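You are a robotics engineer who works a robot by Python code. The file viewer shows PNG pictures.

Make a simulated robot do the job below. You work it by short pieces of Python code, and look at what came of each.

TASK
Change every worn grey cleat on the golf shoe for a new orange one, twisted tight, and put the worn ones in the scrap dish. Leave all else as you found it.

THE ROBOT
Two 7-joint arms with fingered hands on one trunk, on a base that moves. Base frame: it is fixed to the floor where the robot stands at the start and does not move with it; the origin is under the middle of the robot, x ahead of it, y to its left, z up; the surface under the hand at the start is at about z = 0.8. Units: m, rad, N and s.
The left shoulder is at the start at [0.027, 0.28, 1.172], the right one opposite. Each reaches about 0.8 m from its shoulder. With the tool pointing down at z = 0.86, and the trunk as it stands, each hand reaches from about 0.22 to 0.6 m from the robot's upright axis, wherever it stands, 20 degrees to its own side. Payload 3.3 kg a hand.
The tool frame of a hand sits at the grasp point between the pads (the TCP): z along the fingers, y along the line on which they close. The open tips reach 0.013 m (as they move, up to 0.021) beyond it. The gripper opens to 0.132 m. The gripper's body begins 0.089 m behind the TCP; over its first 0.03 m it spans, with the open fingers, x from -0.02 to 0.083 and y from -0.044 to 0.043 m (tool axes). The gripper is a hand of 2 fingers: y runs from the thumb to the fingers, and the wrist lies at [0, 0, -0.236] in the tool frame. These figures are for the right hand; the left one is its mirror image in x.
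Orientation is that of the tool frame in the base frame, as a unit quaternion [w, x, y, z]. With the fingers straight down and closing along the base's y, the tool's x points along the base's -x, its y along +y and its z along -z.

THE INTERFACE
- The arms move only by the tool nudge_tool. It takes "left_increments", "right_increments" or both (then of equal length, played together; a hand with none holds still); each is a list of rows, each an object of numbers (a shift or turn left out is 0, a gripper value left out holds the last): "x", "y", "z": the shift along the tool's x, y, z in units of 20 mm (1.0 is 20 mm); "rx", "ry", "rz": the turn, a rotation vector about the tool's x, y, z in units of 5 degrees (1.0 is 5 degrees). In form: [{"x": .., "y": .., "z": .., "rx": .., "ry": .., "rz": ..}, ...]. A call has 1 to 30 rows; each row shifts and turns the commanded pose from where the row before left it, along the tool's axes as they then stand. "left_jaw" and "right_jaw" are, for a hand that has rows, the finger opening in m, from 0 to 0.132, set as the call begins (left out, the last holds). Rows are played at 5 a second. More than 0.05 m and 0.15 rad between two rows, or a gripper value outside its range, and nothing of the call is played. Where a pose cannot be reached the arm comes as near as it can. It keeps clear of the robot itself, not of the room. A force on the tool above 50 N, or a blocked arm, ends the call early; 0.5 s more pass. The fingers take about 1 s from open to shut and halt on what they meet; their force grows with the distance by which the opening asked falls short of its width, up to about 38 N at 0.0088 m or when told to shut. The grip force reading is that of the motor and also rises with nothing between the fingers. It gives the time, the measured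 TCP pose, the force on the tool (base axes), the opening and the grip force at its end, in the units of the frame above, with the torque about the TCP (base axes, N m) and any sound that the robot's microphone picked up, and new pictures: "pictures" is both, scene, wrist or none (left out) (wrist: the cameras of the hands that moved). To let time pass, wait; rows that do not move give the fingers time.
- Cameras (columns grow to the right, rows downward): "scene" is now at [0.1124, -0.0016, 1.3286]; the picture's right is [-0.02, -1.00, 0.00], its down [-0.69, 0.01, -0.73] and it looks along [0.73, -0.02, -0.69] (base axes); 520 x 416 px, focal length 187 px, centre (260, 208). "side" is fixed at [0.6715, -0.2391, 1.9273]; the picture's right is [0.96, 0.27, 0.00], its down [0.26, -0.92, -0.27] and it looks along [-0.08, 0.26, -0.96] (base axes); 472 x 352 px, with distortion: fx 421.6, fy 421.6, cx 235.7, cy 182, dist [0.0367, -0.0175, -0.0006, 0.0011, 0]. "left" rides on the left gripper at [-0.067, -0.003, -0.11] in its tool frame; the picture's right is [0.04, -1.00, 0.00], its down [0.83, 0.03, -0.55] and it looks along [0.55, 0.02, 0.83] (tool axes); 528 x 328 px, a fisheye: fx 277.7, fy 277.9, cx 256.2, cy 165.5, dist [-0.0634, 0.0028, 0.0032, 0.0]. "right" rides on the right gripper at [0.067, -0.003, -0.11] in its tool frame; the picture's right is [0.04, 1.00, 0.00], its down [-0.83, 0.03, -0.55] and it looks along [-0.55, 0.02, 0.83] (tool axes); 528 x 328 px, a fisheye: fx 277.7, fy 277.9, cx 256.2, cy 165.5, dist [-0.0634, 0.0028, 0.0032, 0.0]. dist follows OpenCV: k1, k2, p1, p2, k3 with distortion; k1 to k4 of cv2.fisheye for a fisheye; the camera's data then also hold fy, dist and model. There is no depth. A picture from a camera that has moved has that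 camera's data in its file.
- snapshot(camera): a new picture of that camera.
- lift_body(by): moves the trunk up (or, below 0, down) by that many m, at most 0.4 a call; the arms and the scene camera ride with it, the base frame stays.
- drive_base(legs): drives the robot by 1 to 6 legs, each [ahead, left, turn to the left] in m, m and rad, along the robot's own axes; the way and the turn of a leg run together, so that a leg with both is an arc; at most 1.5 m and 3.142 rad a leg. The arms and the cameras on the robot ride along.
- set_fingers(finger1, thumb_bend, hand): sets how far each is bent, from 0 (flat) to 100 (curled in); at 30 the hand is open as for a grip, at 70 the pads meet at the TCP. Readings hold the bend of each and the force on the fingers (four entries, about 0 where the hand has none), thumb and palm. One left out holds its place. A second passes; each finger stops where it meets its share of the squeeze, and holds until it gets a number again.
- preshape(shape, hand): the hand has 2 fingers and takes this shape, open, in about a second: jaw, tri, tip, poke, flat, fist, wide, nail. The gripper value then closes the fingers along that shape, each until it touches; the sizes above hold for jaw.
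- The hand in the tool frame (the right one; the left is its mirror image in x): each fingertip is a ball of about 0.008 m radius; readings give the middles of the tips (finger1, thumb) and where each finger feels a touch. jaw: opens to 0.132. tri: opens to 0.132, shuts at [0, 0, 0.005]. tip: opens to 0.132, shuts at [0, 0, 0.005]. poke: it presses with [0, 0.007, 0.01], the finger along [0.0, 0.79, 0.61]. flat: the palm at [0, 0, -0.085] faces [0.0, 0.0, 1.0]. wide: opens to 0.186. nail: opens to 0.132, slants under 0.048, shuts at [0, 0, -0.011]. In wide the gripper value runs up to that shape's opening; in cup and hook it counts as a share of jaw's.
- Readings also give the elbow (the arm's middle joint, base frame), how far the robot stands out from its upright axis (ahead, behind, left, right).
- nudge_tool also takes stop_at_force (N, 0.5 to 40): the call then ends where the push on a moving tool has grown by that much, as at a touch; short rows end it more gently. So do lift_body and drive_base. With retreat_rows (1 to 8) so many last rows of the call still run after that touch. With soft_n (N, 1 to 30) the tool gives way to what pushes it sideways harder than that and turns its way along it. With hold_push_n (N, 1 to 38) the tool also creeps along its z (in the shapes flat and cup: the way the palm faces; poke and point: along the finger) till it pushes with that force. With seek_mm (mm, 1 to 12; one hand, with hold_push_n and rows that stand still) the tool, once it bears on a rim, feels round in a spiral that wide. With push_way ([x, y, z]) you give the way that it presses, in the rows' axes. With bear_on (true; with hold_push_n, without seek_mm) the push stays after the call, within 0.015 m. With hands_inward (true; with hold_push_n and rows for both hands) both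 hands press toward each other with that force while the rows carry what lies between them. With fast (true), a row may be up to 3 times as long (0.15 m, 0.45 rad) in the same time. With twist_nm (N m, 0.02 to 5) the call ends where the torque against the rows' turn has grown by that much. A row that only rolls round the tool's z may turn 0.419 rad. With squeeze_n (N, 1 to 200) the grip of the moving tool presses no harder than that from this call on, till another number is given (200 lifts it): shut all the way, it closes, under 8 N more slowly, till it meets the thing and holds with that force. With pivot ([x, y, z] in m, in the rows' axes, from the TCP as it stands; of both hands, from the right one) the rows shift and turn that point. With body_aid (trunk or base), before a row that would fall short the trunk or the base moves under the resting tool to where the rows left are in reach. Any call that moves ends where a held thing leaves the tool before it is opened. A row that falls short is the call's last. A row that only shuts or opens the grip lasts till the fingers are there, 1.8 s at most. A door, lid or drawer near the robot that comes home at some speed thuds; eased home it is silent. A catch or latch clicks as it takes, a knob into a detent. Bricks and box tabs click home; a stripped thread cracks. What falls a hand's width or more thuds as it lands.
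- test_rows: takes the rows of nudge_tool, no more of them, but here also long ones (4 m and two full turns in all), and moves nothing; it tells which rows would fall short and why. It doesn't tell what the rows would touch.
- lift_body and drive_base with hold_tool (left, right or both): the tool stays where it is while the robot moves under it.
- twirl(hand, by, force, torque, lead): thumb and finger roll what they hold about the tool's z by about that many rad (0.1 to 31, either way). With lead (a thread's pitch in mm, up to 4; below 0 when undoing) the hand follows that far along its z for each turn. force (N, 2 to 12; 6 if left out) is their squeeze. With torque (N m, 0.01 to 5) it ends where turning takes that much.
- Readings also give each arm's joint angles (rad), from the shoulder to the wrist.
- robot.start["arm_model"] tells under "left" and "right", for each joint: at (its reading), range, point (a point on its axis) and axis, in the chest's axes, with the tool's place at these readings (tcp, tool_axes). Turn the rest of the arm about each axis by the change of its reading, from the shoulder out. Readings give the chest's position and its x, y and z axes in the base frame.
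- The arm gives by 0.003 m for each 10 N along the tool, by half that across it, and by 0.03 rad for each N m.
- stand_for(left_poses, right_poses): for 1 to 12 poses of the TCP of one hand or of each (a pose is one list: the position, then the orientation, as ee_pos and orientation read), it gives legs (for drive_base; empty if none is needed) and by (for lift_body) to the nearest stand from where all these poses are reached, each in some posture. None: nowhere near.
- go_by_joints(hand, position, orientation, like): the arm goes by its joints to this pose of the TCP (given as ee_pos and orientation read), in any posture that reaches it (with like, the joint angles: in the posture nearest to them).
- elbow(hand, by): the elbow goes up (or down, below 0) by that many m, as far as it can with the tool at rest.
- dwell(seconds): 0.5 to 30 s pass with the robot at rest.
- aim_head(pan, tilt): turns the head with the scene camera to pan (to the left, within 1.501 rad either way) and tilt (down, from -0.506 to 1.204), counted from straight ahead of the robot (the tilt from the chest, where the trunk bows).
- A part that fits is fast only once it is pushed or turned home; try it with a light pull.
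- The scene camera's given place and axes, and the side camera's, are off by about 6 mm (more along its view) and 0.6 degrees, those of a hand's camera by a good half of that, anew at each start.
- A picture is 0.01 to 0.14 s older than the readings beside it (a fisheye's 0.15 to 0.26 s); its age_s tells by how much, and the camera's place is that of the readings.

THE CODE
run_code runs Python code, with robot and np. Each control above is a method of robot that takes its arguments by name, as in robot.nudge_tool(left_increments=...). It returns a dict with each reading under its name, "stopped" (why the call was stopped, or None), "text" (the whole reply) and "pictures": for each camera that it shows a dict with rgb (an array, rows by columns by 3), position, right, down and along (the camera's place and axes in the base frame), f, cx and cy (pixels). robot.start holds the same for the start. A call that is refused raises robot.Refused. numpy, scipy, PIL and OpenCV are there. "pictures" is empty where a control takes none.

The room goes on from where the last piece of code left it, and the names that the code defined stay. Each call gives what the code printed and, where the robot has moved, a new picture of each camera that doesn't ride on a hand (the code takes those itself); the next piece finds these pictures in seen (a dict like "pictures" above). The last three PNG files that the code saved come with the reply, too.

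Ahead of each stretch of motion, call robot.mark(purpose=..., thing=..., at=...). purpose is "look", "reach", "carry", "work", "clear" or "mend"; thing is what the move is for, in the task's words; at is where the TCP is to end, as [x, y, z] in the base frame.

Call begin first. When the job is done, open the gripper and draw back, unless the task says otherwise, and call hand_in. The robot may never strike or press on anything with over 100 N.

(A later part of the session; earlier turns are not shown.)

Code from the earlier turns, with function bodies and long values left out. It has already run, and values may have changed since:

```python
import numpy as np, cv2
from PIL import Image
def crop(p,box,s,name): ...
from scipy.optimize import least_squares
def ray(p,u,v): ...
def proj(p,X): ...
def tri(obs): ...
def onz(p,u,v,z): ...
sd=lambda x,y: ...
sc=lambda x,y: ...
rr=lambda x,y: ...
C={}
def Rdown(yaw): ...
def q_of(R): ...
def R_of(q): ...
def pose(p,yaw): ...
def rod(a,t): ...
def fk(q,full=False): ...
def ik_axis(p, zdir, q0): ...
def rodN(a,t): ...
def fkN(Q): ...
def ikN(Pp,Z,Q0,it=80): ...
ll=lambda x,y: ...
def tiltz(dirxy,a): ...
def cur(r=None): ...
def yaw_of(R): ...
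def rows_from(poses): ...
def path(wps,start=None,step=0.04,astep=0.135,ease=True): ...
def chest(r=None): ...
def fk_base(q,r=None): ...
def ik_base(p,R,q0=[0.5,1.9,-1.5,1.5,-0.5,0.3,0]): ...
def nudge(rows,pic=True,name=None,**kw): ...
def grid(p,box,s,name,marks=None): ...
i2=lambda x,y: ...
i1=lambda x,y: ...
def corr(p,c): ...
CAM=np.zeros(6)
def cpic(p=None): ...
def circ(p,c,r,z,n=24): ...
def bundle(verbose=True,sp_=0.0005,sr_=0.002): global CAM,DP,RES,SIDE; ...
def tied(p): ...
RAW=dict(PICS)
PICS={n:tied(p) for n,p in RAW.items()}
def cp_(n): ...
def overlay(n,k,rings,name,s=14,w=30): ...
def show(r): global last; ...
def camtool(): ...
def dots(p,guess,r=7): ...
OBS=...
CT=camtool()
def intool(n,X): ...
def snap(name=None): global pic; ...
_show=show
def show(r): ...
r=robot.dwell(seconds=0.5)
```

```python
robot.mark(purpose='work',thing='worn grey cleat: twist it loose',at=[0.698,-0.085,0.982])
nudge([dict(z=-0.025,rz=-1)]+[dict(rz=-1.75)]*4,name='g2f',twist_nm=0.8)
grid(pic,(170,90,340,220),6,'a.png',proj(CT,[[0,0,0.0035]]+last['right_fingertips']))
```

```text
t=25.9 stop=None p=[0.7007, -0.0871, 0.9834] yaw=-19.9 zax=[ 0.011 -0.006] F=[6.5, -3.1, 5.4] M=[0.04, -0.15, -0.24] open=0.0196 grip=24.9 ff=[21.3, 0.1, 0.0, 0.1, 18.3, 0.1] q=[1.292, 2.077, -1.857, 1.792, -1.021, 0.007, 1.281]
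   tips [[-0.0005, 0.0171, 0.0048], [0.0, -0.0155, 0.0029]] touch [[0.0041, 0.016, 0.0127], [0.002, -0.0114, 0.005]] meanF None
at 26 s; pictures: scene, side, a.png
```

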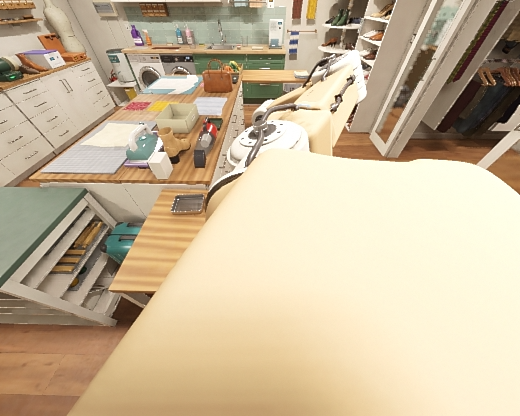

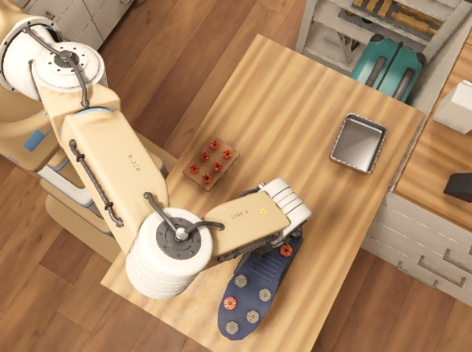

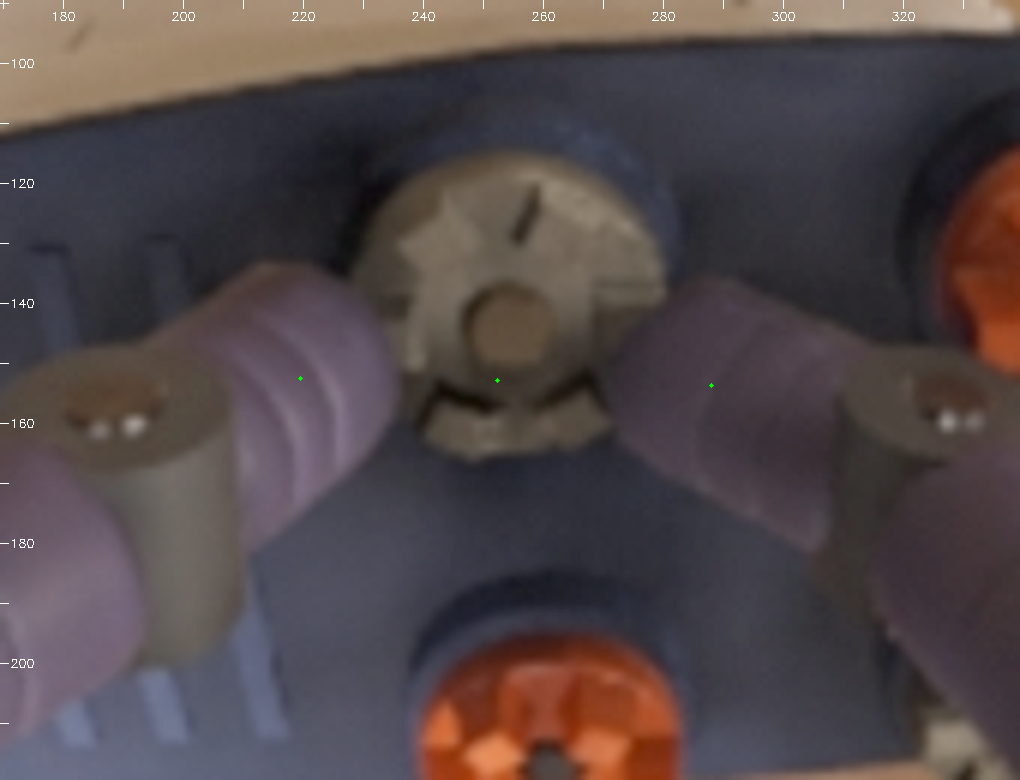

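```python
def topview(p,c,half=0.022,n=440):
    xs=np.linspace(-half,half,n);X,Y=np.meshgrid(xs,-xs)
    uv=proj(p,np.c_[c[0]+X.ravel(),c[1]+Y.ravel(),np.full(n*n,c[2])]).reshape(n,n,2).astype(np.float32)
    im=cv2.remap(p['rgb'],uv[...,0],uv[...,1],cv2.INTER_CUBIC).astype(float)
    return (255*np.clip(im/np.percentile(im,99.5),0,1)**0.8).astype(np.uint8)
ims=[]
for n,uv in [('g2a',(252.2,153.3)),('g2e',(251,151.5)),('g2f',(254.5,144))]:
    p=cpic(PICS[n]);ims.append(topview(p,onz(p,*uv,0.9765)))
Image.fromarray(np.hstack(ims)).save('a.png')
r=last;print(r['text'][r['text'].find('right_ee_pos'):])
crop(pic,(0,0,528,328),2.5,'b.png')
grid(PICS['in1'],(280,120,400,220),10,'c.png')
```

```text
right_ee_pos: [0.7007, -0.0871, 0.9834]
right_orientation: [0.006, 0.173, 0.985, -0.002]
right_force: [6.5, -3.1, 5.4]
right_moment: [0.04, -0.15, -0.24]
right_opening: 0.0196
right_grip_force: 24.9
right_shape: jaw
right_bend: [65.0, 64.0]
right_finger forces: [21.3, 0.1, 0.0, 0.1, 18.3, 0.1]
right_fingertips: [[-0.0005, 0.0171, 0.0048], [0.0, -0.0155, 0.0029]]
right_touch: [[0.0041, 0.016, 0.0127], [0.002, -0.0114, 0.005]]
right_joint angles: [1.292, 2.077, -1.857, 1.792, -1.021, 0.007, 1.281]
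right_elbow: [0.5678, -0.2047, 1.3944]
right joints allow a turn about the tool's z of: [1.745, -4.538]
trunk travel left (down, up): [-0.654, 0.107]
robot x, y, heading: [0.0845, 0.0699, 1.229]
stands out: [0.511, 0.287, 0.336, 0.678]
chest position: [0.0876, 0.0684, 1.3704]
chest axes: [[0.3306, 0.9438, -0.0034], [-0.9438, 0.3306, 0.003], [0.004, 0.0022, 1.0]]
head pan, tilt: [-1.449, 0.85]
at 26 s; pictures: a.png, b.png, c.png
```

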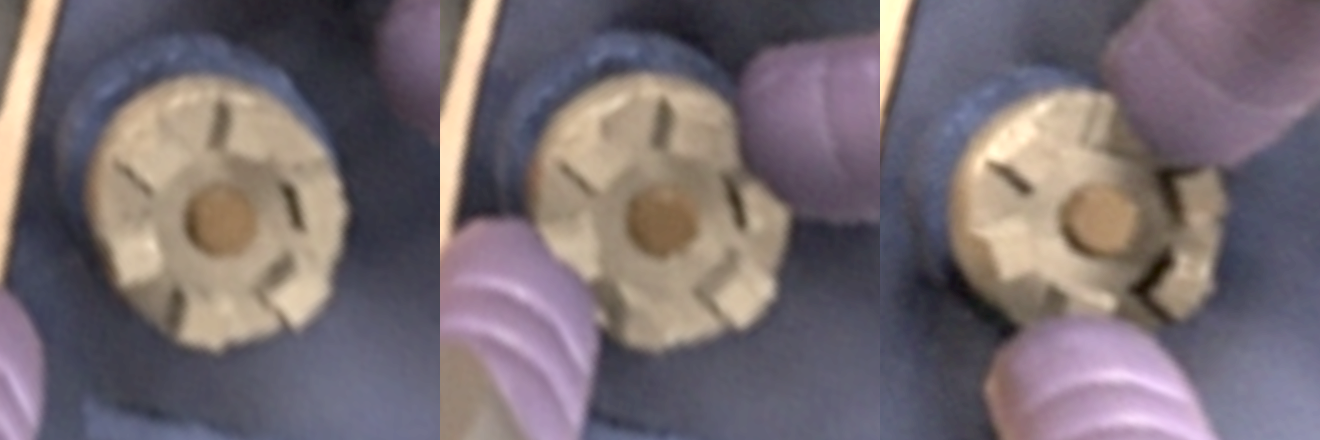

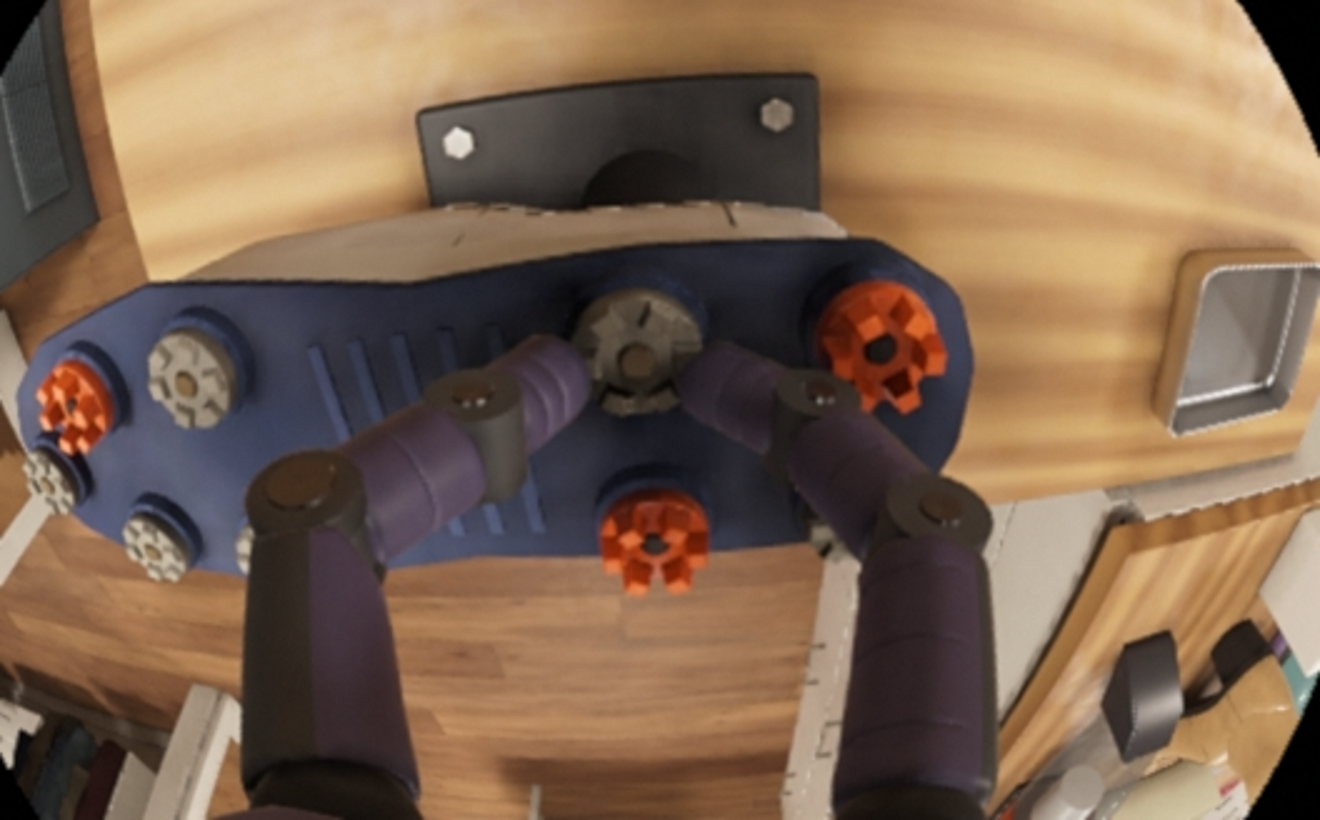

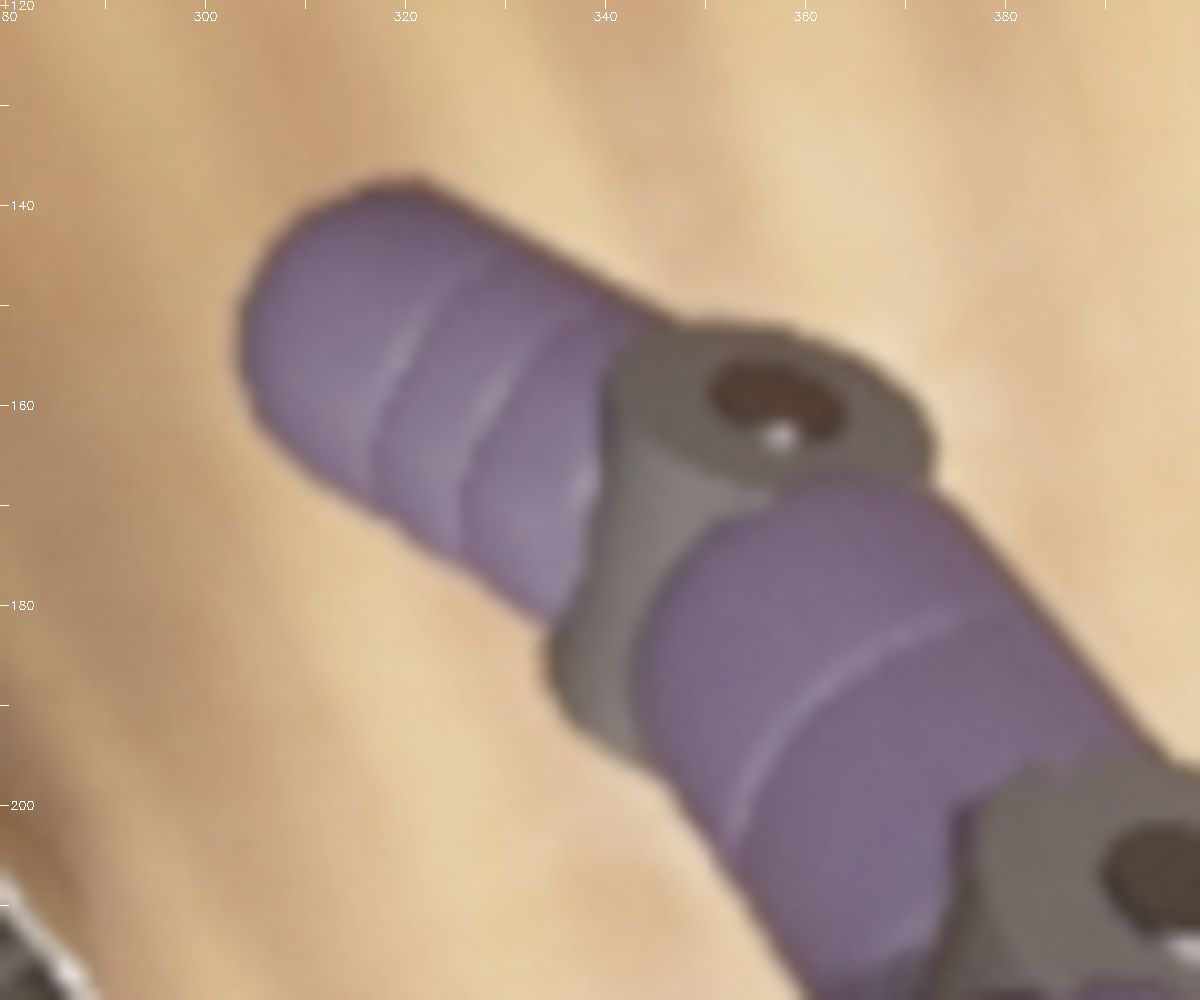

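```python
from scipy.ndimage import map_coordinates
def find_dot(p,c,rad=0.0039,search=0.005):
    g=cv2.GaussianBlur(p['rgb'].astype(np.float32),(0,0),0.5);g=np.log(g+8)
    st=0.0002;h=search+0.007;n=int(2*h/st)+1;xs=np.linspace(-h,h,n);X,Y=np.meshgrid(xs,xs)
    uv=proj(p,np.c_[c[0]+X.ravel(),c[1]+Y.ravel(),np.full(n*n,c[2])]).reshape(n,n,2).astype(np.float32)
    im=cv2.remap(g,uv[...,0],uv[...,1],cv2.INTER_CUBIC)
    a=np.linspace(0,2*np.pi,24,endpoint=False);k=int(search/st);m=n//2;idx=np.arange(m-k,m+k+1)
    I,J=np.meshgrid(idx,idx,indexing='ij');ch=im.mean(2)+0.7*(im[...,2]-im[...,1])
    d=np.stack([map_coordinates(ch,[I+(rad+0.0007)/st*np.sin(t),J+(rad+0.0007)/st*np.cos(t)],order=1)-map_coordinates(ch,[I+(rad-0.0007)/st*np.sin(t),J+(rad-0.0007)/st*np.cos(t)],order=1) for t in a])
    sc_=np.tanh(d/0.15).mean(0)*0.15+0.5*d.mean(0)
    sc_=cv2.GaussianBlur(sc_,(0,0),1.5);i,j=np.unravel_index(sc_.argmax(),sc_.shape)
    X=np.array([c[0]+xs[idx[j]],c[1]+xs[idx[i]],c[2]]);return proj(p,X)[0],float(sc_.max())
tiles=[]
FD={}
for n,ks in [('g2a',['g2','o1','o2','g1','g4','g5']),('g2c',['g2','o1','o2','g1','g4','g5']),('g2d',['g2','o1','o2','g1','g4','g5']),('g2e',['g2','o1','o2','g1','g4','g5']),('g2f',['g2','o1','o2','g3','g5','g6'])]:
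    row=[]
    for k in ks:
        p=cpic(PICS[n]);uv,s=find_dot(p,C[k]);FD[n,k]=uv
        u,v=int(uv[0]),int(uv[1]);t=np.array(Image.fromarray(p['rgb']).crop((u-14,v-14,u+14,v+14)).resize((196,196),Image.BICUBIC))
        t=(255*(t/255)**0.7).astype(np.uint8).copy();cv2.circle(t,(int((uv[0]-u+14.5)*7),int((uv[1]-v+14.5)*7)),2,(0,255,0),-1);row.append(t)
    tiles.append(np.hstack(row))
Image.fromarray(np.vstack(tiles)).save('a.png')
```

```text
at 26 s; pictures: a.png
```

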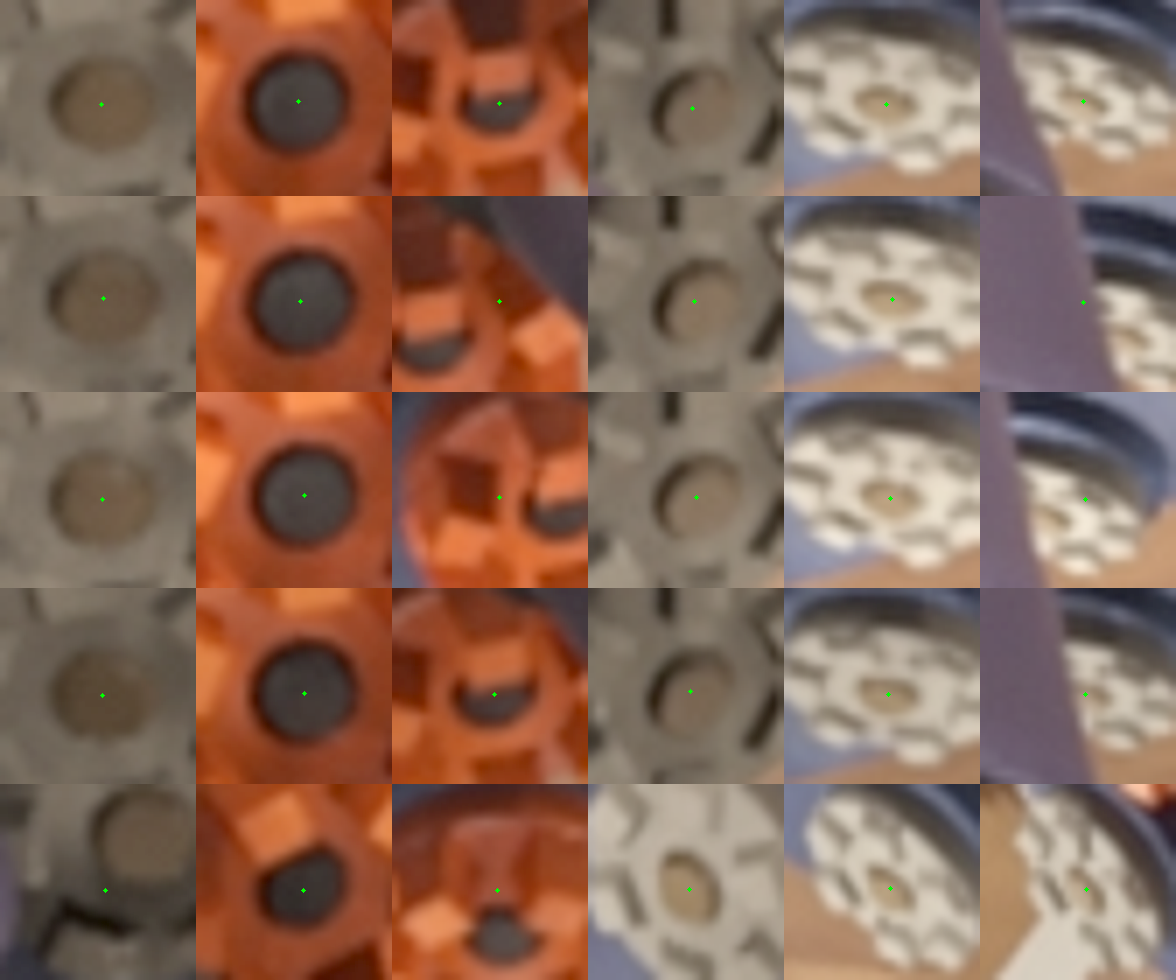

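```python
OBS=[o for o in OBS if o[1]!='g2a']
for (n,k),uv in FD.items():
    if (k=='o2' and n!='g2a') or (k=='g5' and n in('g2c','g2d','g2e')) or (n,k)==('g2f','g2'): continue
    OBS.append((k,n,float(uv[0]),float(uv[1])))
OBS+=[('g2','g2f',254.5,144.0),('o2','g2f',260.6,217.3)]
bundle(sp_=0.001,sr_=0.005)
CT=camtool()
for n in ['g2a','g2c','g2d','g2e','g2f']: print(n,intool(n,C['g2']).round(4),PICS[n]['tcp'][0],RAW[n]['position'])
```

```text
cam [ 1.8 -1.3  0.9 -2.7  3.2  1.3] side [0.5 0.4 3.4 1.7 0.7 4.5] rms 0.58 ft [-0.4 -0.4  0.   0.3  0.3  0.5 -0.2 -0.7]
g2a [-0.6  1.3 -0.2 -2.9 -1.7  4. ] {'g2': [-0.0, 0.1], 'o1': [-0.1, 0.1], 'o2': [-0.2, -0.0], 'g1': [0.3, 0.1], 'g4': [-0.2, -0.1], 'g5': [0.1, -0.0]}
g2c [ 0.  -0.6  0.6  3.4 -0.2  2.3] {'g2': [0.1, -0.1], 'o1': [0.0, 0.0], 'g1': [-0.1, 0.1], 'g4': [0.0, -0.1]}
g2d [ 0.9 -0.   1.1  2.8  1.6  2.6] {'g2': [0.1, -0.0], 'o1': [0.2, 0.1], 'g1': [-0.3, -0.0], 'g4': [0.0, -0.2]}
g2e [ 0.   0.8  0.8 -1.8 -0.7  1.1] {'g2': [0.2, 0.2], 'o1': [0.0, -0.1], 'g1': [-0.3, 0.1], 'g4': [0.0, -0.1]}
g2f [ 0.3 -0.  -0.8  0.7 -5.2 10.7] {'o1': [-0.1, 0.5], 'g3': [-0.0, -0.2], 'g5': [-0.5, -0.2], 'g6': [-0.0, 0.1], 'g2': [-0.1, -0.1], 'o2': [0.5, -0.2]}
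h2 [ -0.2  -0.6  -2.4  -6.8   8.6 -22. ] {'g2': [-0.4, 0.0], 'o1': [-0.3, -0.6], 'o2': [0.2, 0.5], 'g1': [0.3, -0.4], 'g4': [0.3, 0.5], 'g5': [0.4, 0.3]}
in1 [ 0.3  0.1  0.5 -1.9  3.   0.5] {'g1': [0.1, 0.1]}
in2 [-0.2 -0.8  0.5  1.4 -0.5  1.8] {'g3': [0.1, 0.1], 'g4': [0.1, -0.3], 'g5': [0.1, 0.2], 'n4': [0.0, -0.1], 'n1': [-0.2, 0.0], 'n5': [0.2, 0.1], 'n2': [-0.2, -0.1], 'n6': [0.1, -0.0], 'n3': [-0.0, 0.0], 'g2': [-0.1, 0.0], 'g1': [-0.1, 0.2], 'o1': [0.2, 0.1], 'o2': [-0.2, -0.4]}
s0 [ 0.8  1.9 -0.8  2.3 -1.1  0.2] {'o1': [-0.4, -0.5], 'g2': [0.5, -0.1], 'o2': [-0.0, 0.0], 'g3': [-0.2, 0.4], 'g4': [0.0, 0.5], 'o3': [-0.1, -0.0], 'g5': [0.1, -0.3], 'g6': [-0.0, -0.2], 'n1': [0.2, 0.1], 'n2': [0.2, 0.1], 'n3': [0.0, 0.0], 'n4': [-0.2, 0.0], 'n5': [-0.2, -0.1], 'n6': [0.1, -0.1]}
{'g1': [0.7575, -0.0501, 0.9755], 'g2': [0.6987, -0.0858, 0.975], 'g3': [0.6683, -0.1899, 0.975], 'g4': [0.7264, -0.204, 0.9749], 'g5': [0.7122, -0.2543, 0.9748], 'g6': [0.6758, -0.2875, 0.9744], 'n1': [0.4644, 0.0732, 0.819], 'n2': [0.4816, 0.1147, 0.8189], 'n3': [0.4989, 0.1565, 0.8181], 'n4': [0.506, 0.0562, 0.8177], 'n5': [0.5236, 0.0977, 0.8177], 'n6': [0.5408, 0.1396, 0.8172], 'o1': [0.7111, -0.0386, 0.9757], 'o2': [0.7471, -0.0978, 0.9751], 'o3': [0.6581, -0.2407, 0.9773]}
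g2a [-0.0015 -0.0001  0.0055] [ 0.698  -0.0829  0.9794] [ 0.6598 -0.0247  1.0898]
g2c [-0.0008 -0.0004  0.0039] [ 0.6989 -0.0853  0.98  ] [ 0.6618 -0.0271  1.0887]
g2d [-0.0014 -0.0001  0.0058] [ 0.6969 -0.085   0.982 ] [ 0.661  -0.0266  1.0904]
g2e [-0.001  -0.0005  0.0061] [ 0.6979 -0.0835  0.9812] [ 0.661  -0.0266  1.092 ]
g2f [0.0019 0.0009 0.009 ] [ 0.7007 -0.0871  0.9834] [ 0.636  -0.0637  1.0933]
at 26 s; pictures: none, as the robot has not moved
```

```python
robot.mark(purpose='mend',thing='worn grey cleat: grip anew after the tips slid',at=[0.6985,-0.0855,0.9815])
nudge([{},{},dict(rz=2,z=0.025),dict(rz=2)],name='g2g',right_jaw=0.036)
def pnp(n,ks,extra=[],sp=0.002,sr=0.008,verbose=True):
    p=cpic(PICS[n]);ob=[(k,find_dot(p,C[k])[0]) for k in ks]+extra
    X=np.array([C[k] for k,_ in ob]);uv=np.array([u for _,u in ob])
    f=lambda d:np.r_[((proj(corr(PICS[n],CAM+d),X)-uv)/0.4).ravel(),d[:3]/sp,d[3:]/sr]
    s=least_squares(f,np.zeros(6),loss='cauchy',x_scale=0.001);DP[n]=s.x
    if verbose: print('pnp',(s.x*1000).round(1),{k:(s.fun[2*i:2*i+2]*0.4).round(1).tolist() for i,(k,_) in enumerate(ob)})
pnp('g2g',['g2','o1','g1','g5','g3']);print(intool('g2g',C['g2']).round(4))
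crop(pic,(0,0,528,328),2.5,'b.png')
grid(pic,(170,90,340,220),6,'a.png',proj(CT,[[0,0,0.0065]]+last['right_fingertips']))
```

```text
t=28.6 stop=None p=[0.6992, -0.0843, 0.9829] yaw=-39.3 zax=[ 0.001 -0.004] F=[-0.1, 0.2, -0.2] M=[0.01, 0.03, 0.0] open=0.0366 grip=0.0 ff=[0.0, 0.0, 0.0, 0.0, 0.0, 0.0] q=[1.328, 2.075, -1.871, 1.784, -1.044, 0.007, 1.613]
   tips [[0.0004, 0.027, 0.0056], [0.0001, -0.0257, 0.0045]] touch None meanF None
pnp [-1.1 -0.3  1.1  3.   0.2  0.5] {'g2': [0.0, 0.1], 'o1': [-0.1, -1.4], 'g1': [10.7, 3.9], 'g5': [-6.4, -0.1], 'g3': [6.8, 2.4]}
[-0.0005 -0.0004  0.0066]
at 29 s; pictures: scene, side, b.png, a.png
```

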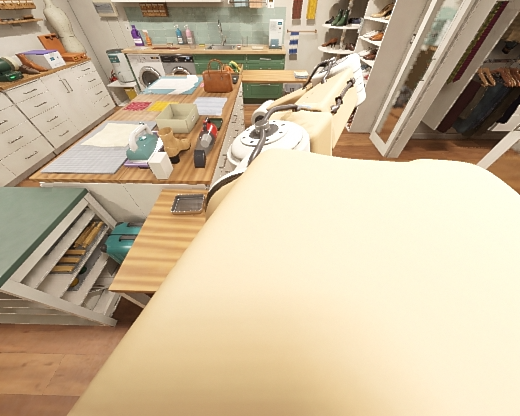

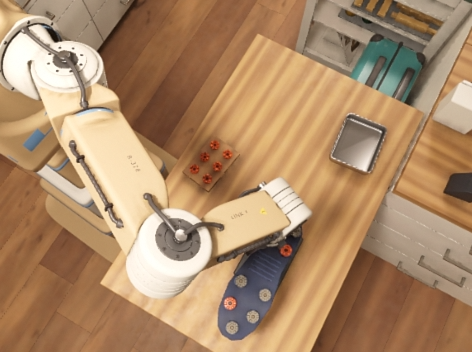

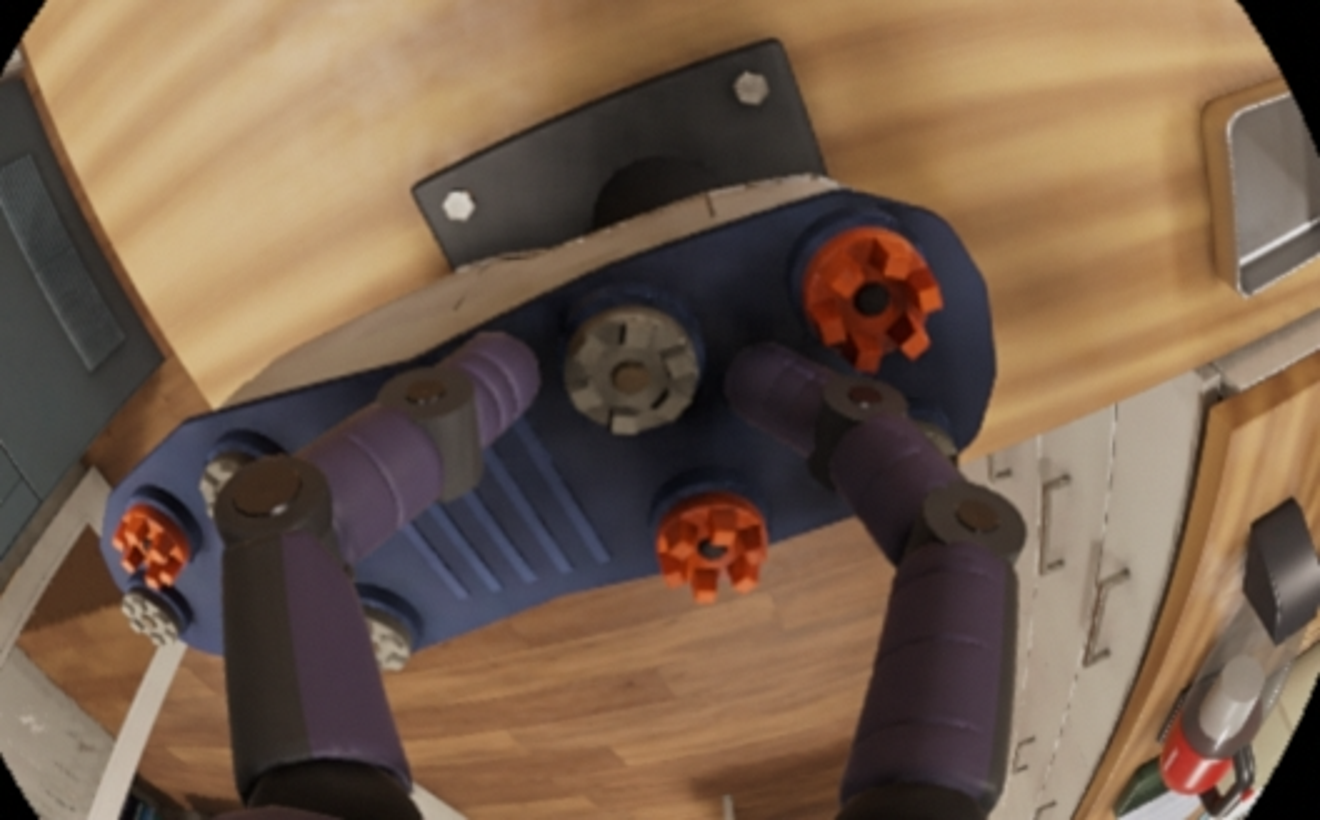

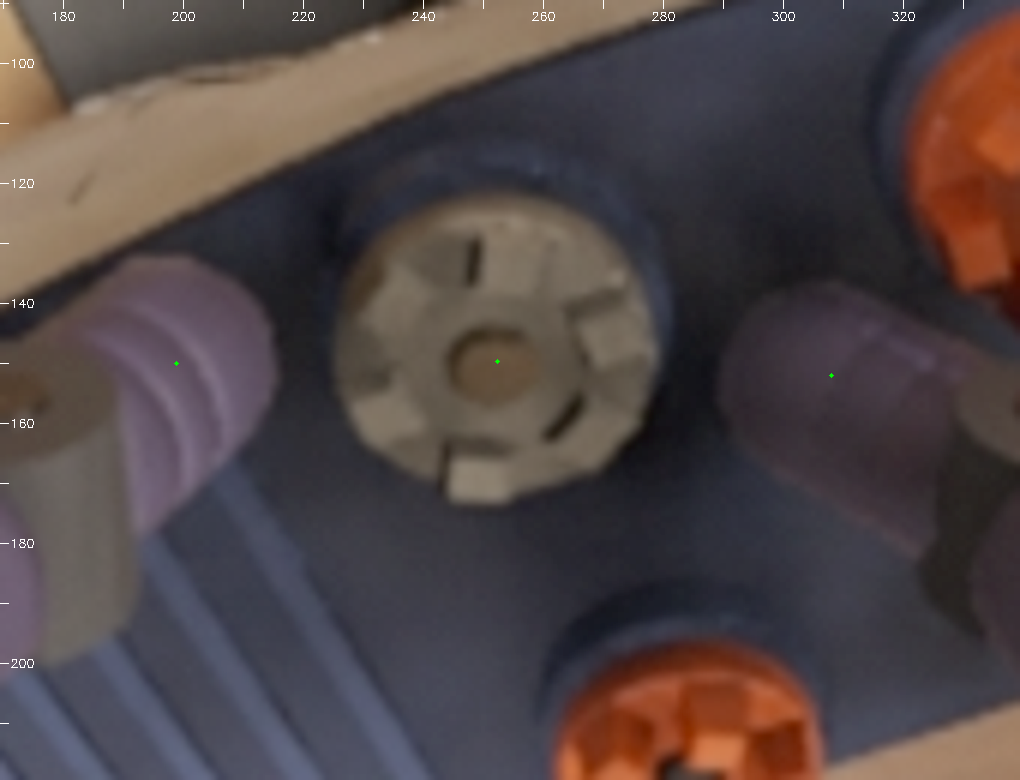

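```python
nudge([{}]*8,name='g2h',right_jaw=0.0)
grid(pic,(170,90,340,220),6,'a.png',proj(CT,[[0,0,0.0065]]+last['right_fingertips']))
```

```text
t=31.1 stop=None p=[0.6984, -0.0869, 0.9824] yaw=-39.0 zax=[-0.001 -0.008] F=[0.6, -1.7, 0.6] M=[-0.05, 0.03, 0.07] open=0.0227 grip=37.8 ff=[33.5, 0.0, 0.0, 0.0, 33.4, 0.0] q=[1.326, 2.073, -1.873, 1.78, -1.044, 0.007, 1.606]
   tips [[0.0003, 0.0176, 0.0046], [0.0, -0.0168, 0.0031]] touch [[0.0006, 0.0132, 0.005], [0.0011, -0.0119, 0.005]] meanF [0.0, -0.82, 0.29]
at 31 s; pictures: scene, side, a.png
```

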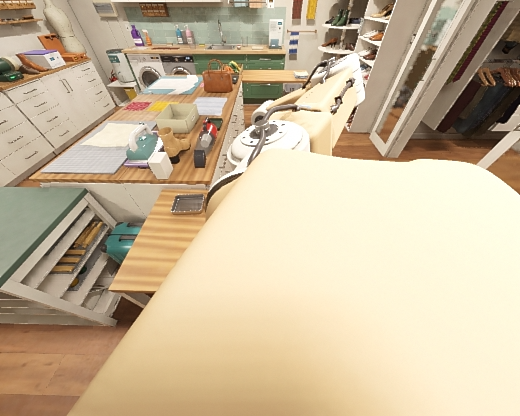

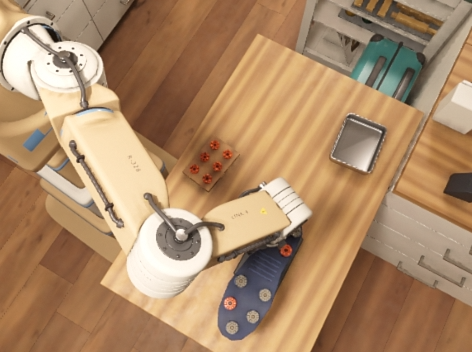

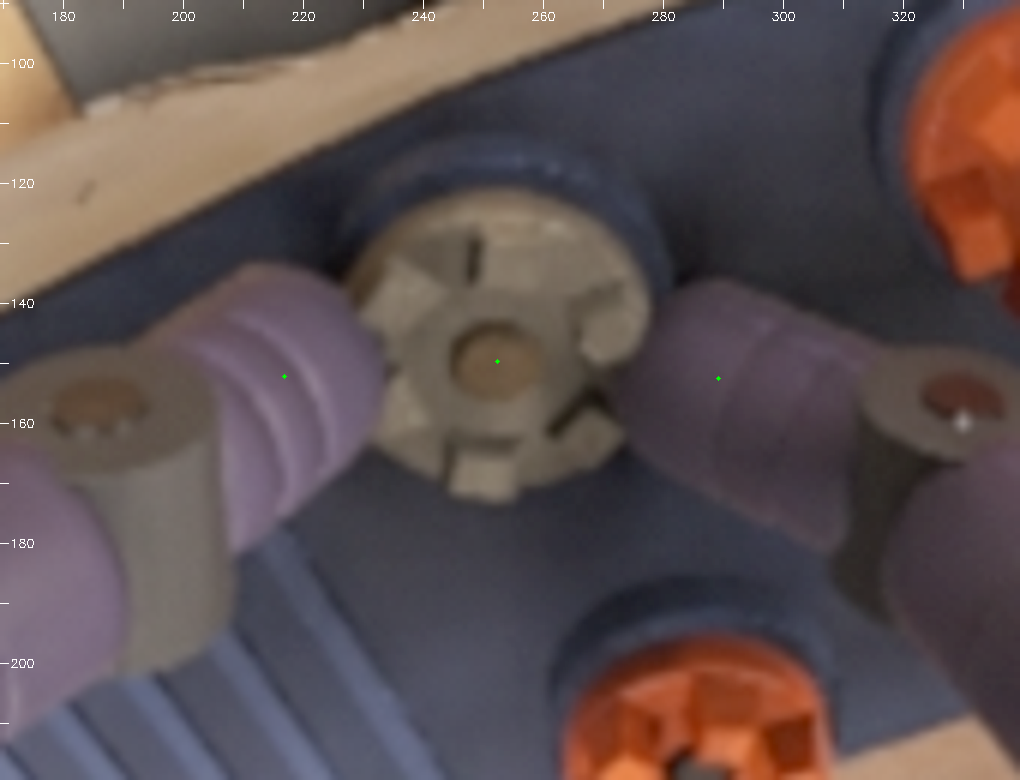

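```python
robot.mark(purpose='work',thing='worn grey cleat: twist it loose',at=[0.698,-0.086,0.982])
nudge([dict(rz=-1)]*6,name='g2i',twist_nm=1.0)
grid(pic,(170,90,340,220),6,'a.png',proj(CT,[[0,0,0.0065]]+last['right_fingertips']))
```

```text
t=32.7 stop=None p=[0.6993, -0.0838, 0.9879] yaw=-9.4 zax=[ 0.006 -0.002] F=[-0.6, 2.6, 13.6] M=[0.0, 0.06, -0.17] open=0.0211 grip=37.9 ff=[36.4, 0.0, 0.0, 0.0, 52.7, 0.0] q=[1.267, 2.068, -1.85, 1.787, -1.0, 0.023, 1.105]
   tips [[0.0, 0.0132, 0.0037], [-0.0005, -0.0122, 0.0007]] touch [[0.003, 0.0109, 0.0094], [-0.0009, -0.0142, 0.0098]] meanF None
at 33 s; pictures: scene, side, a.png
```

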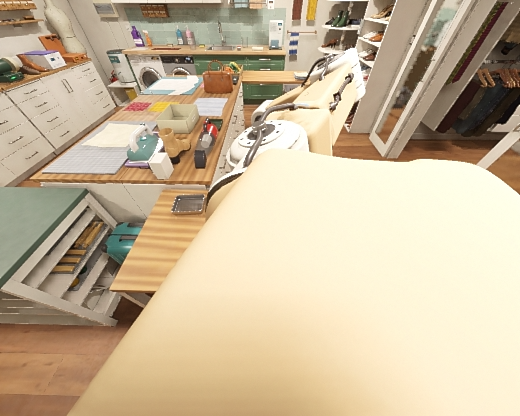

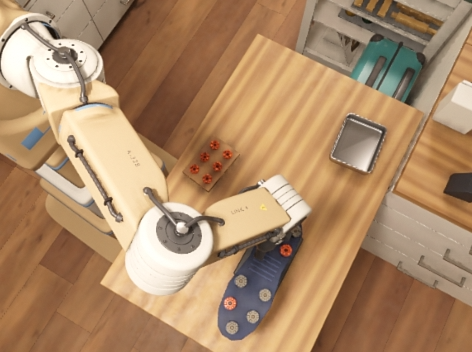

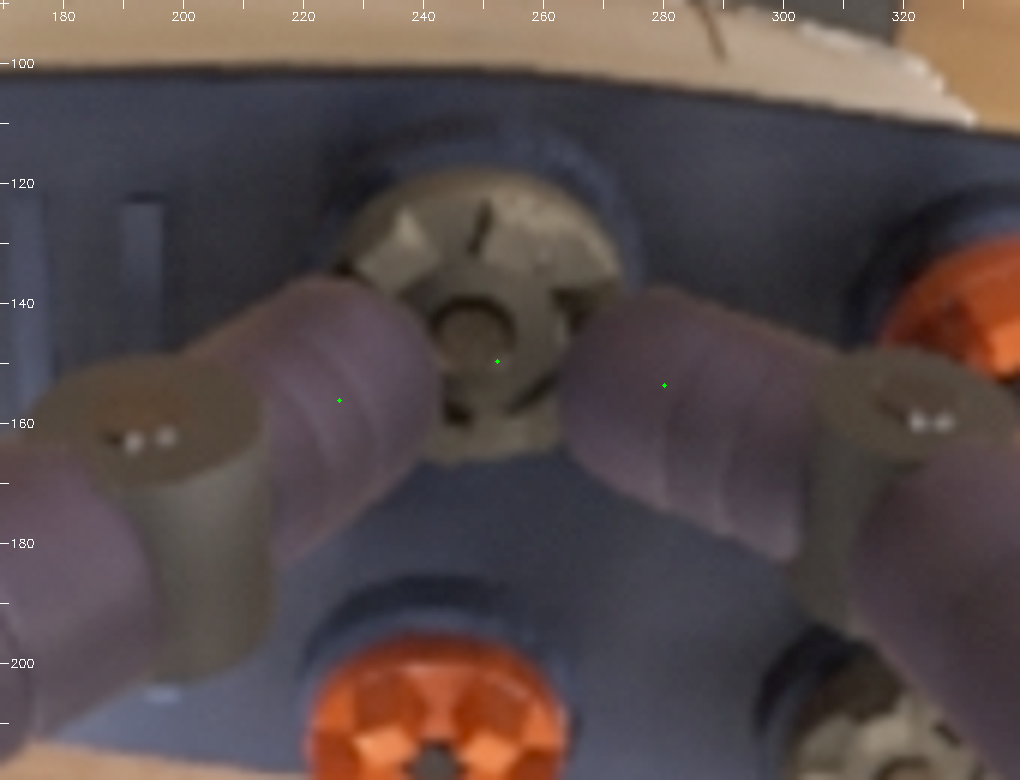

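```python
ims=[]
for n,uv in [('g2a',(252.2,153.3)),('g2g',(251.5,150.5)),('g2h',(252,149.5)),('g2i',(248.3,145))]:
    p=cpic(PICS[n]);ims.append(topview(p,onz(p,*uv,0.975),half=0.018,n=400))
Image.fromarray(np.hstack(ims)).save('a.png')
crop(pic,(0,0,528,328),2.5,'b.png')
for n in ['g2e','g2f','g2g','g2h','g2i']: print(n,RAW[n]['position'])
```

```text
g2e [ 0.661  -0.0266  1.092 ]
g2f [ 0.636  -0.0637  1.0933]
g2g [ 0.6459 -0.0422  1.0918]
g2h [ 0.646  -0.0433  1.0912]
g2i [ 0.6331 -0.073   1.0972]
at 33 s; pictures: a.png, b.png
```

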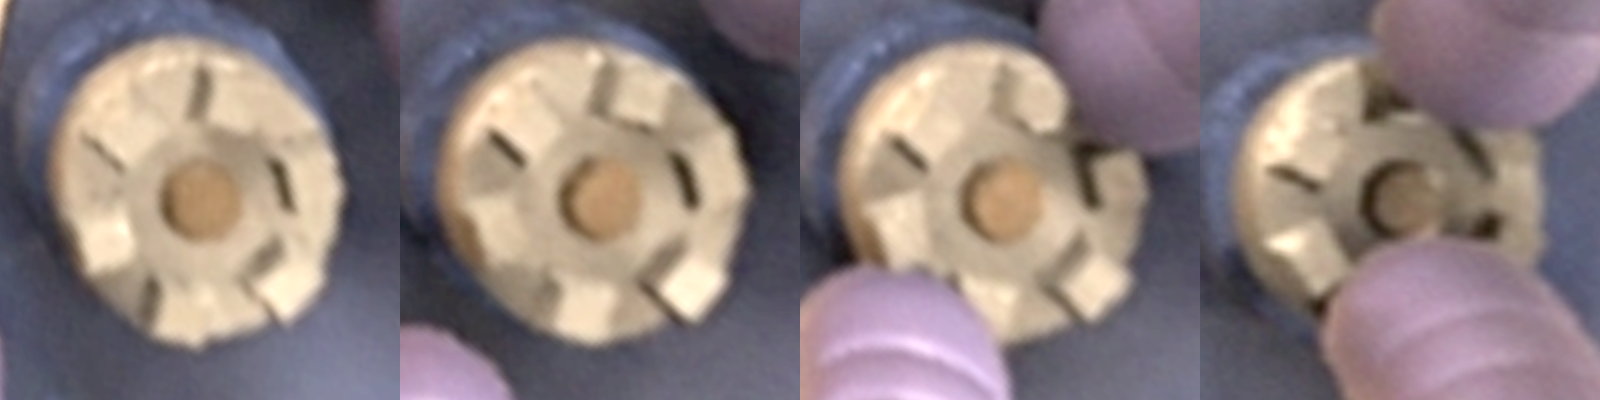

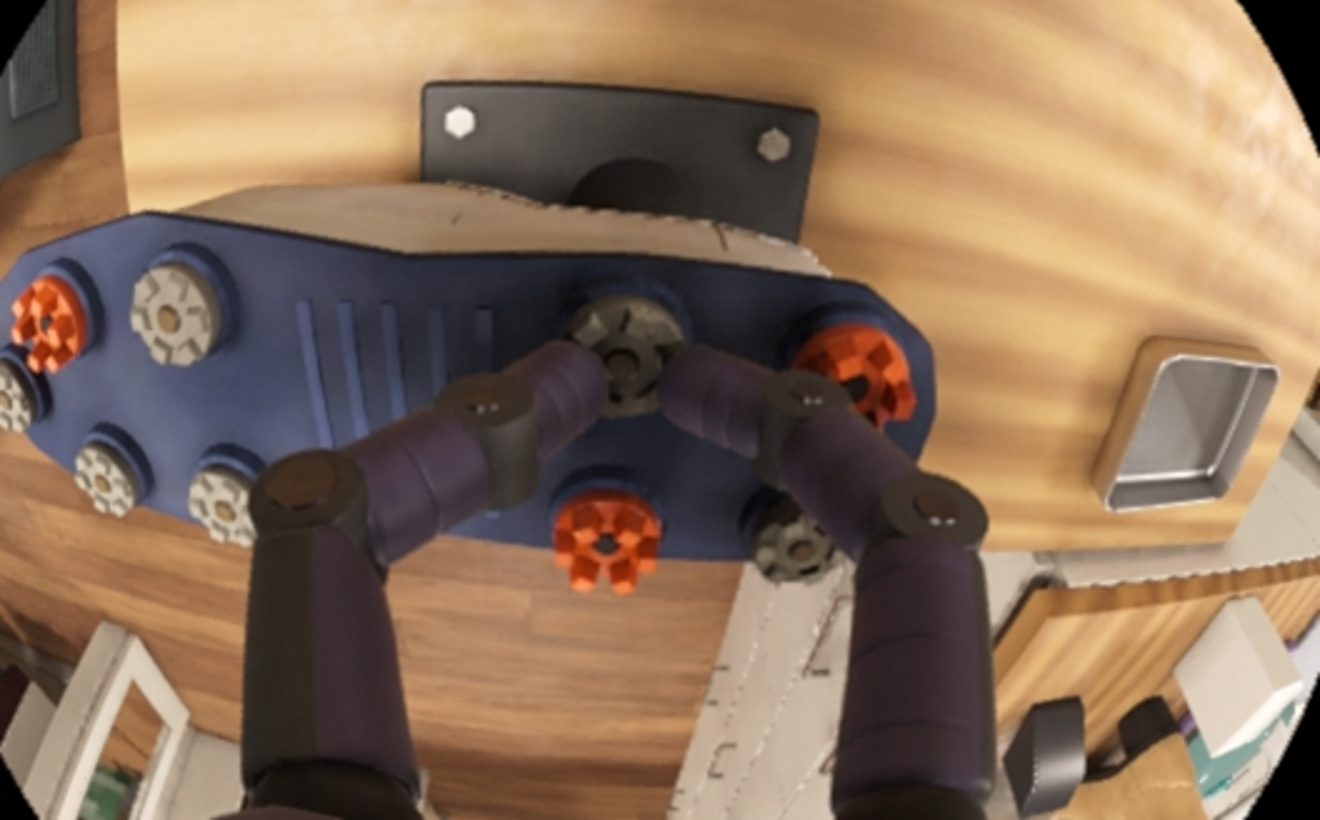

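```python
nudge([dict(rz=-1)]*5,name='g2j',twist_nm=0.8)
def dot_uv(n,k,dz=0):
    return find_dot(cpic(PICS[n]),C[k]+[0,0,dz])[0]
ims=[]
for n,uv in [('g2h',(252,149.5)),('g2i',(248.3,145)),('g2j',dot_uv('g2j','g2'))]:
    p=cpic(PICS[n]);ims.append(topview(p,onz(p,*uv,0.975),half=0.018,n=400))
Image.fromarray(np.hstack(ims)).save('b.png')
grid(pic,(170,90,340,220),6,'a.png',proj(CT,[[0,0,0.0065]]+last['right_fingertips']))
```

```text
t=34.2 stop=None p=[0.6996, -0.0828, 0.9881] yaw=15.7 zax=[ 0.004 -0.001] F=[-1.1, 2.8, 13.5] M=[0.04, 0.03, -0.08] open=0.0211 grip=37.7 ff=[36.4, 0.0, 0.0, 0.0, 43.3, 0.0] q=[1.189, 2.065, -1.812, 1.801, -0.962, 0.045, 0.688]
   tips [[0.0, 0.0132, 0.0037], [-0.0005, -0.0122, 0.0007]] touch [[0.0027, 0.0109, 0.0103], [0.0, -0.015, 0.0103]] meanF None
at 34 s; pictures: scene, side, b.png, a.png
```

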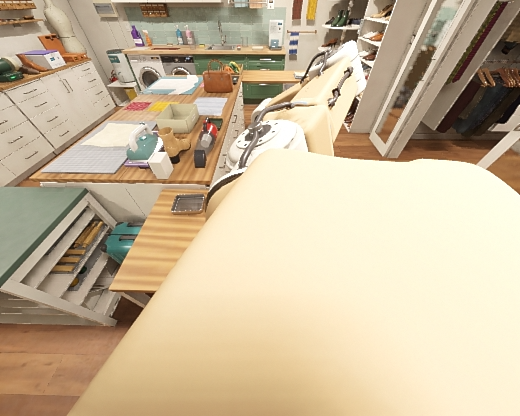

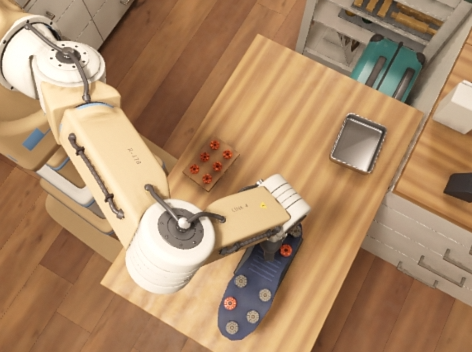

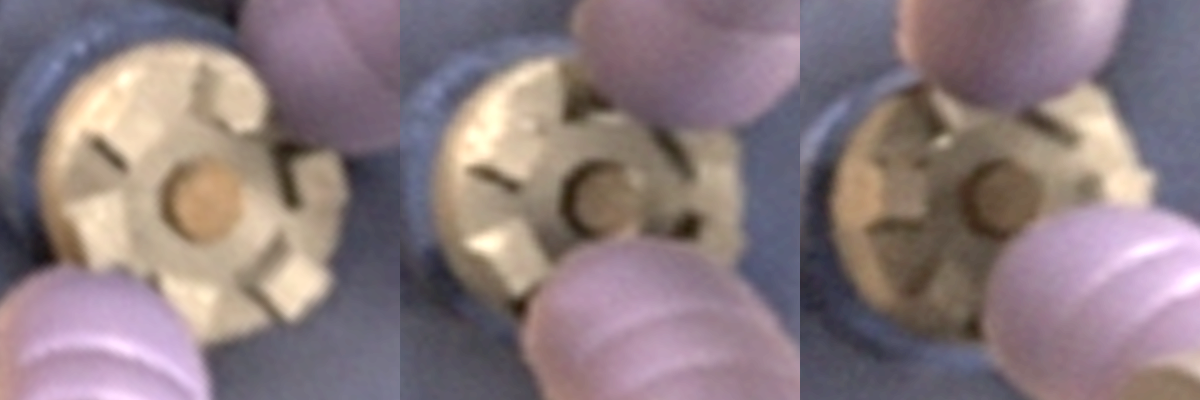

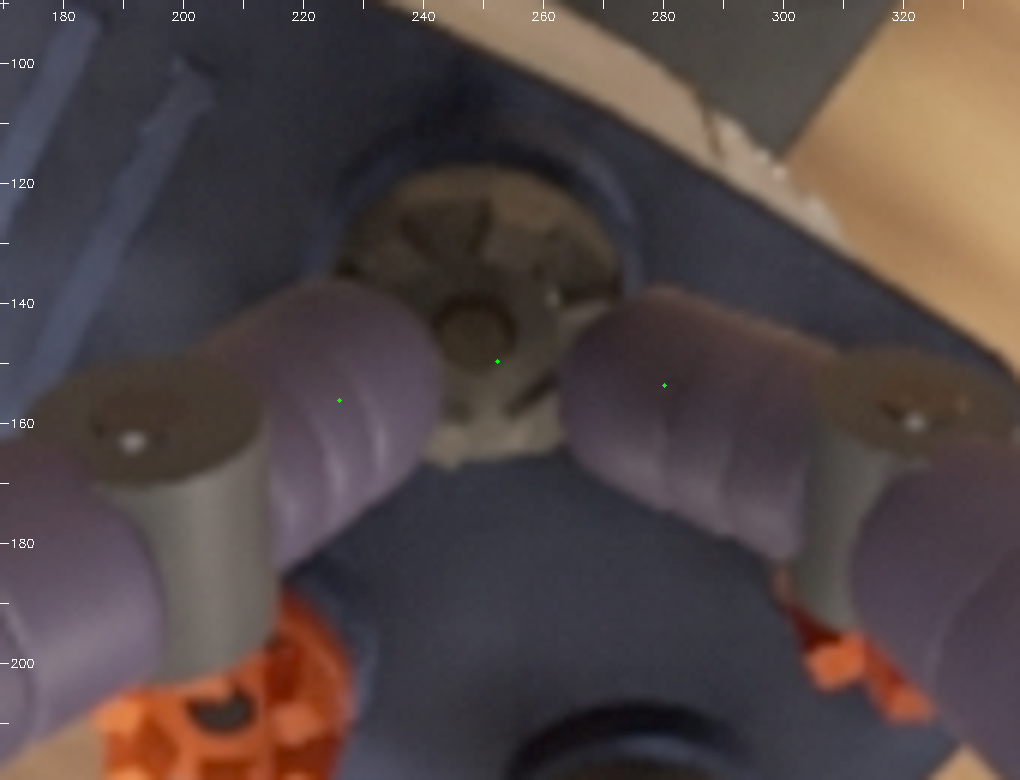

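```python
nudge([dict(rz=-1.5)]*8,name='g2k',twist_nm=0.12)
grid(pic,(170,90,340,220),6,'a.png',proj(CT,[[0,0,0.0065]]+last['right_fingertips']))
crop(pic,(0,0,528,328),2.5,'b.png');print(RAW['g2k']['position'],RAW['g2j']['position'])
```

```text
t=36.1 stop=None p=[0.6972, -0.0841, 0.9885] yaw=75.9 zax=[0. 0.] F=[-4.4, 2.9, 13.2] M=[0.04, 0.07, -0.05] open=0.021 grip=37.6 ff=[37.2, 0.0, 0.0, 0.0, 38.1, 0.0] q=[1.016, 2.053, -1.765, 1.815, -0.838, 0.089, -0.323]
   tips [[0.0, 0.0132, 0.0037], [-0.0005, -0.0122, 0.0007]] touch [[0.0031, 0.0118, 0.0095], [-0.0004, -0.0142, 0.0101]] meanF None
[ 0.6834 -0.1478  1.0971] [ 0.6346 -0.1016  1.0973]
at 36 s; pictures: scene, side, a.png, b.png
```

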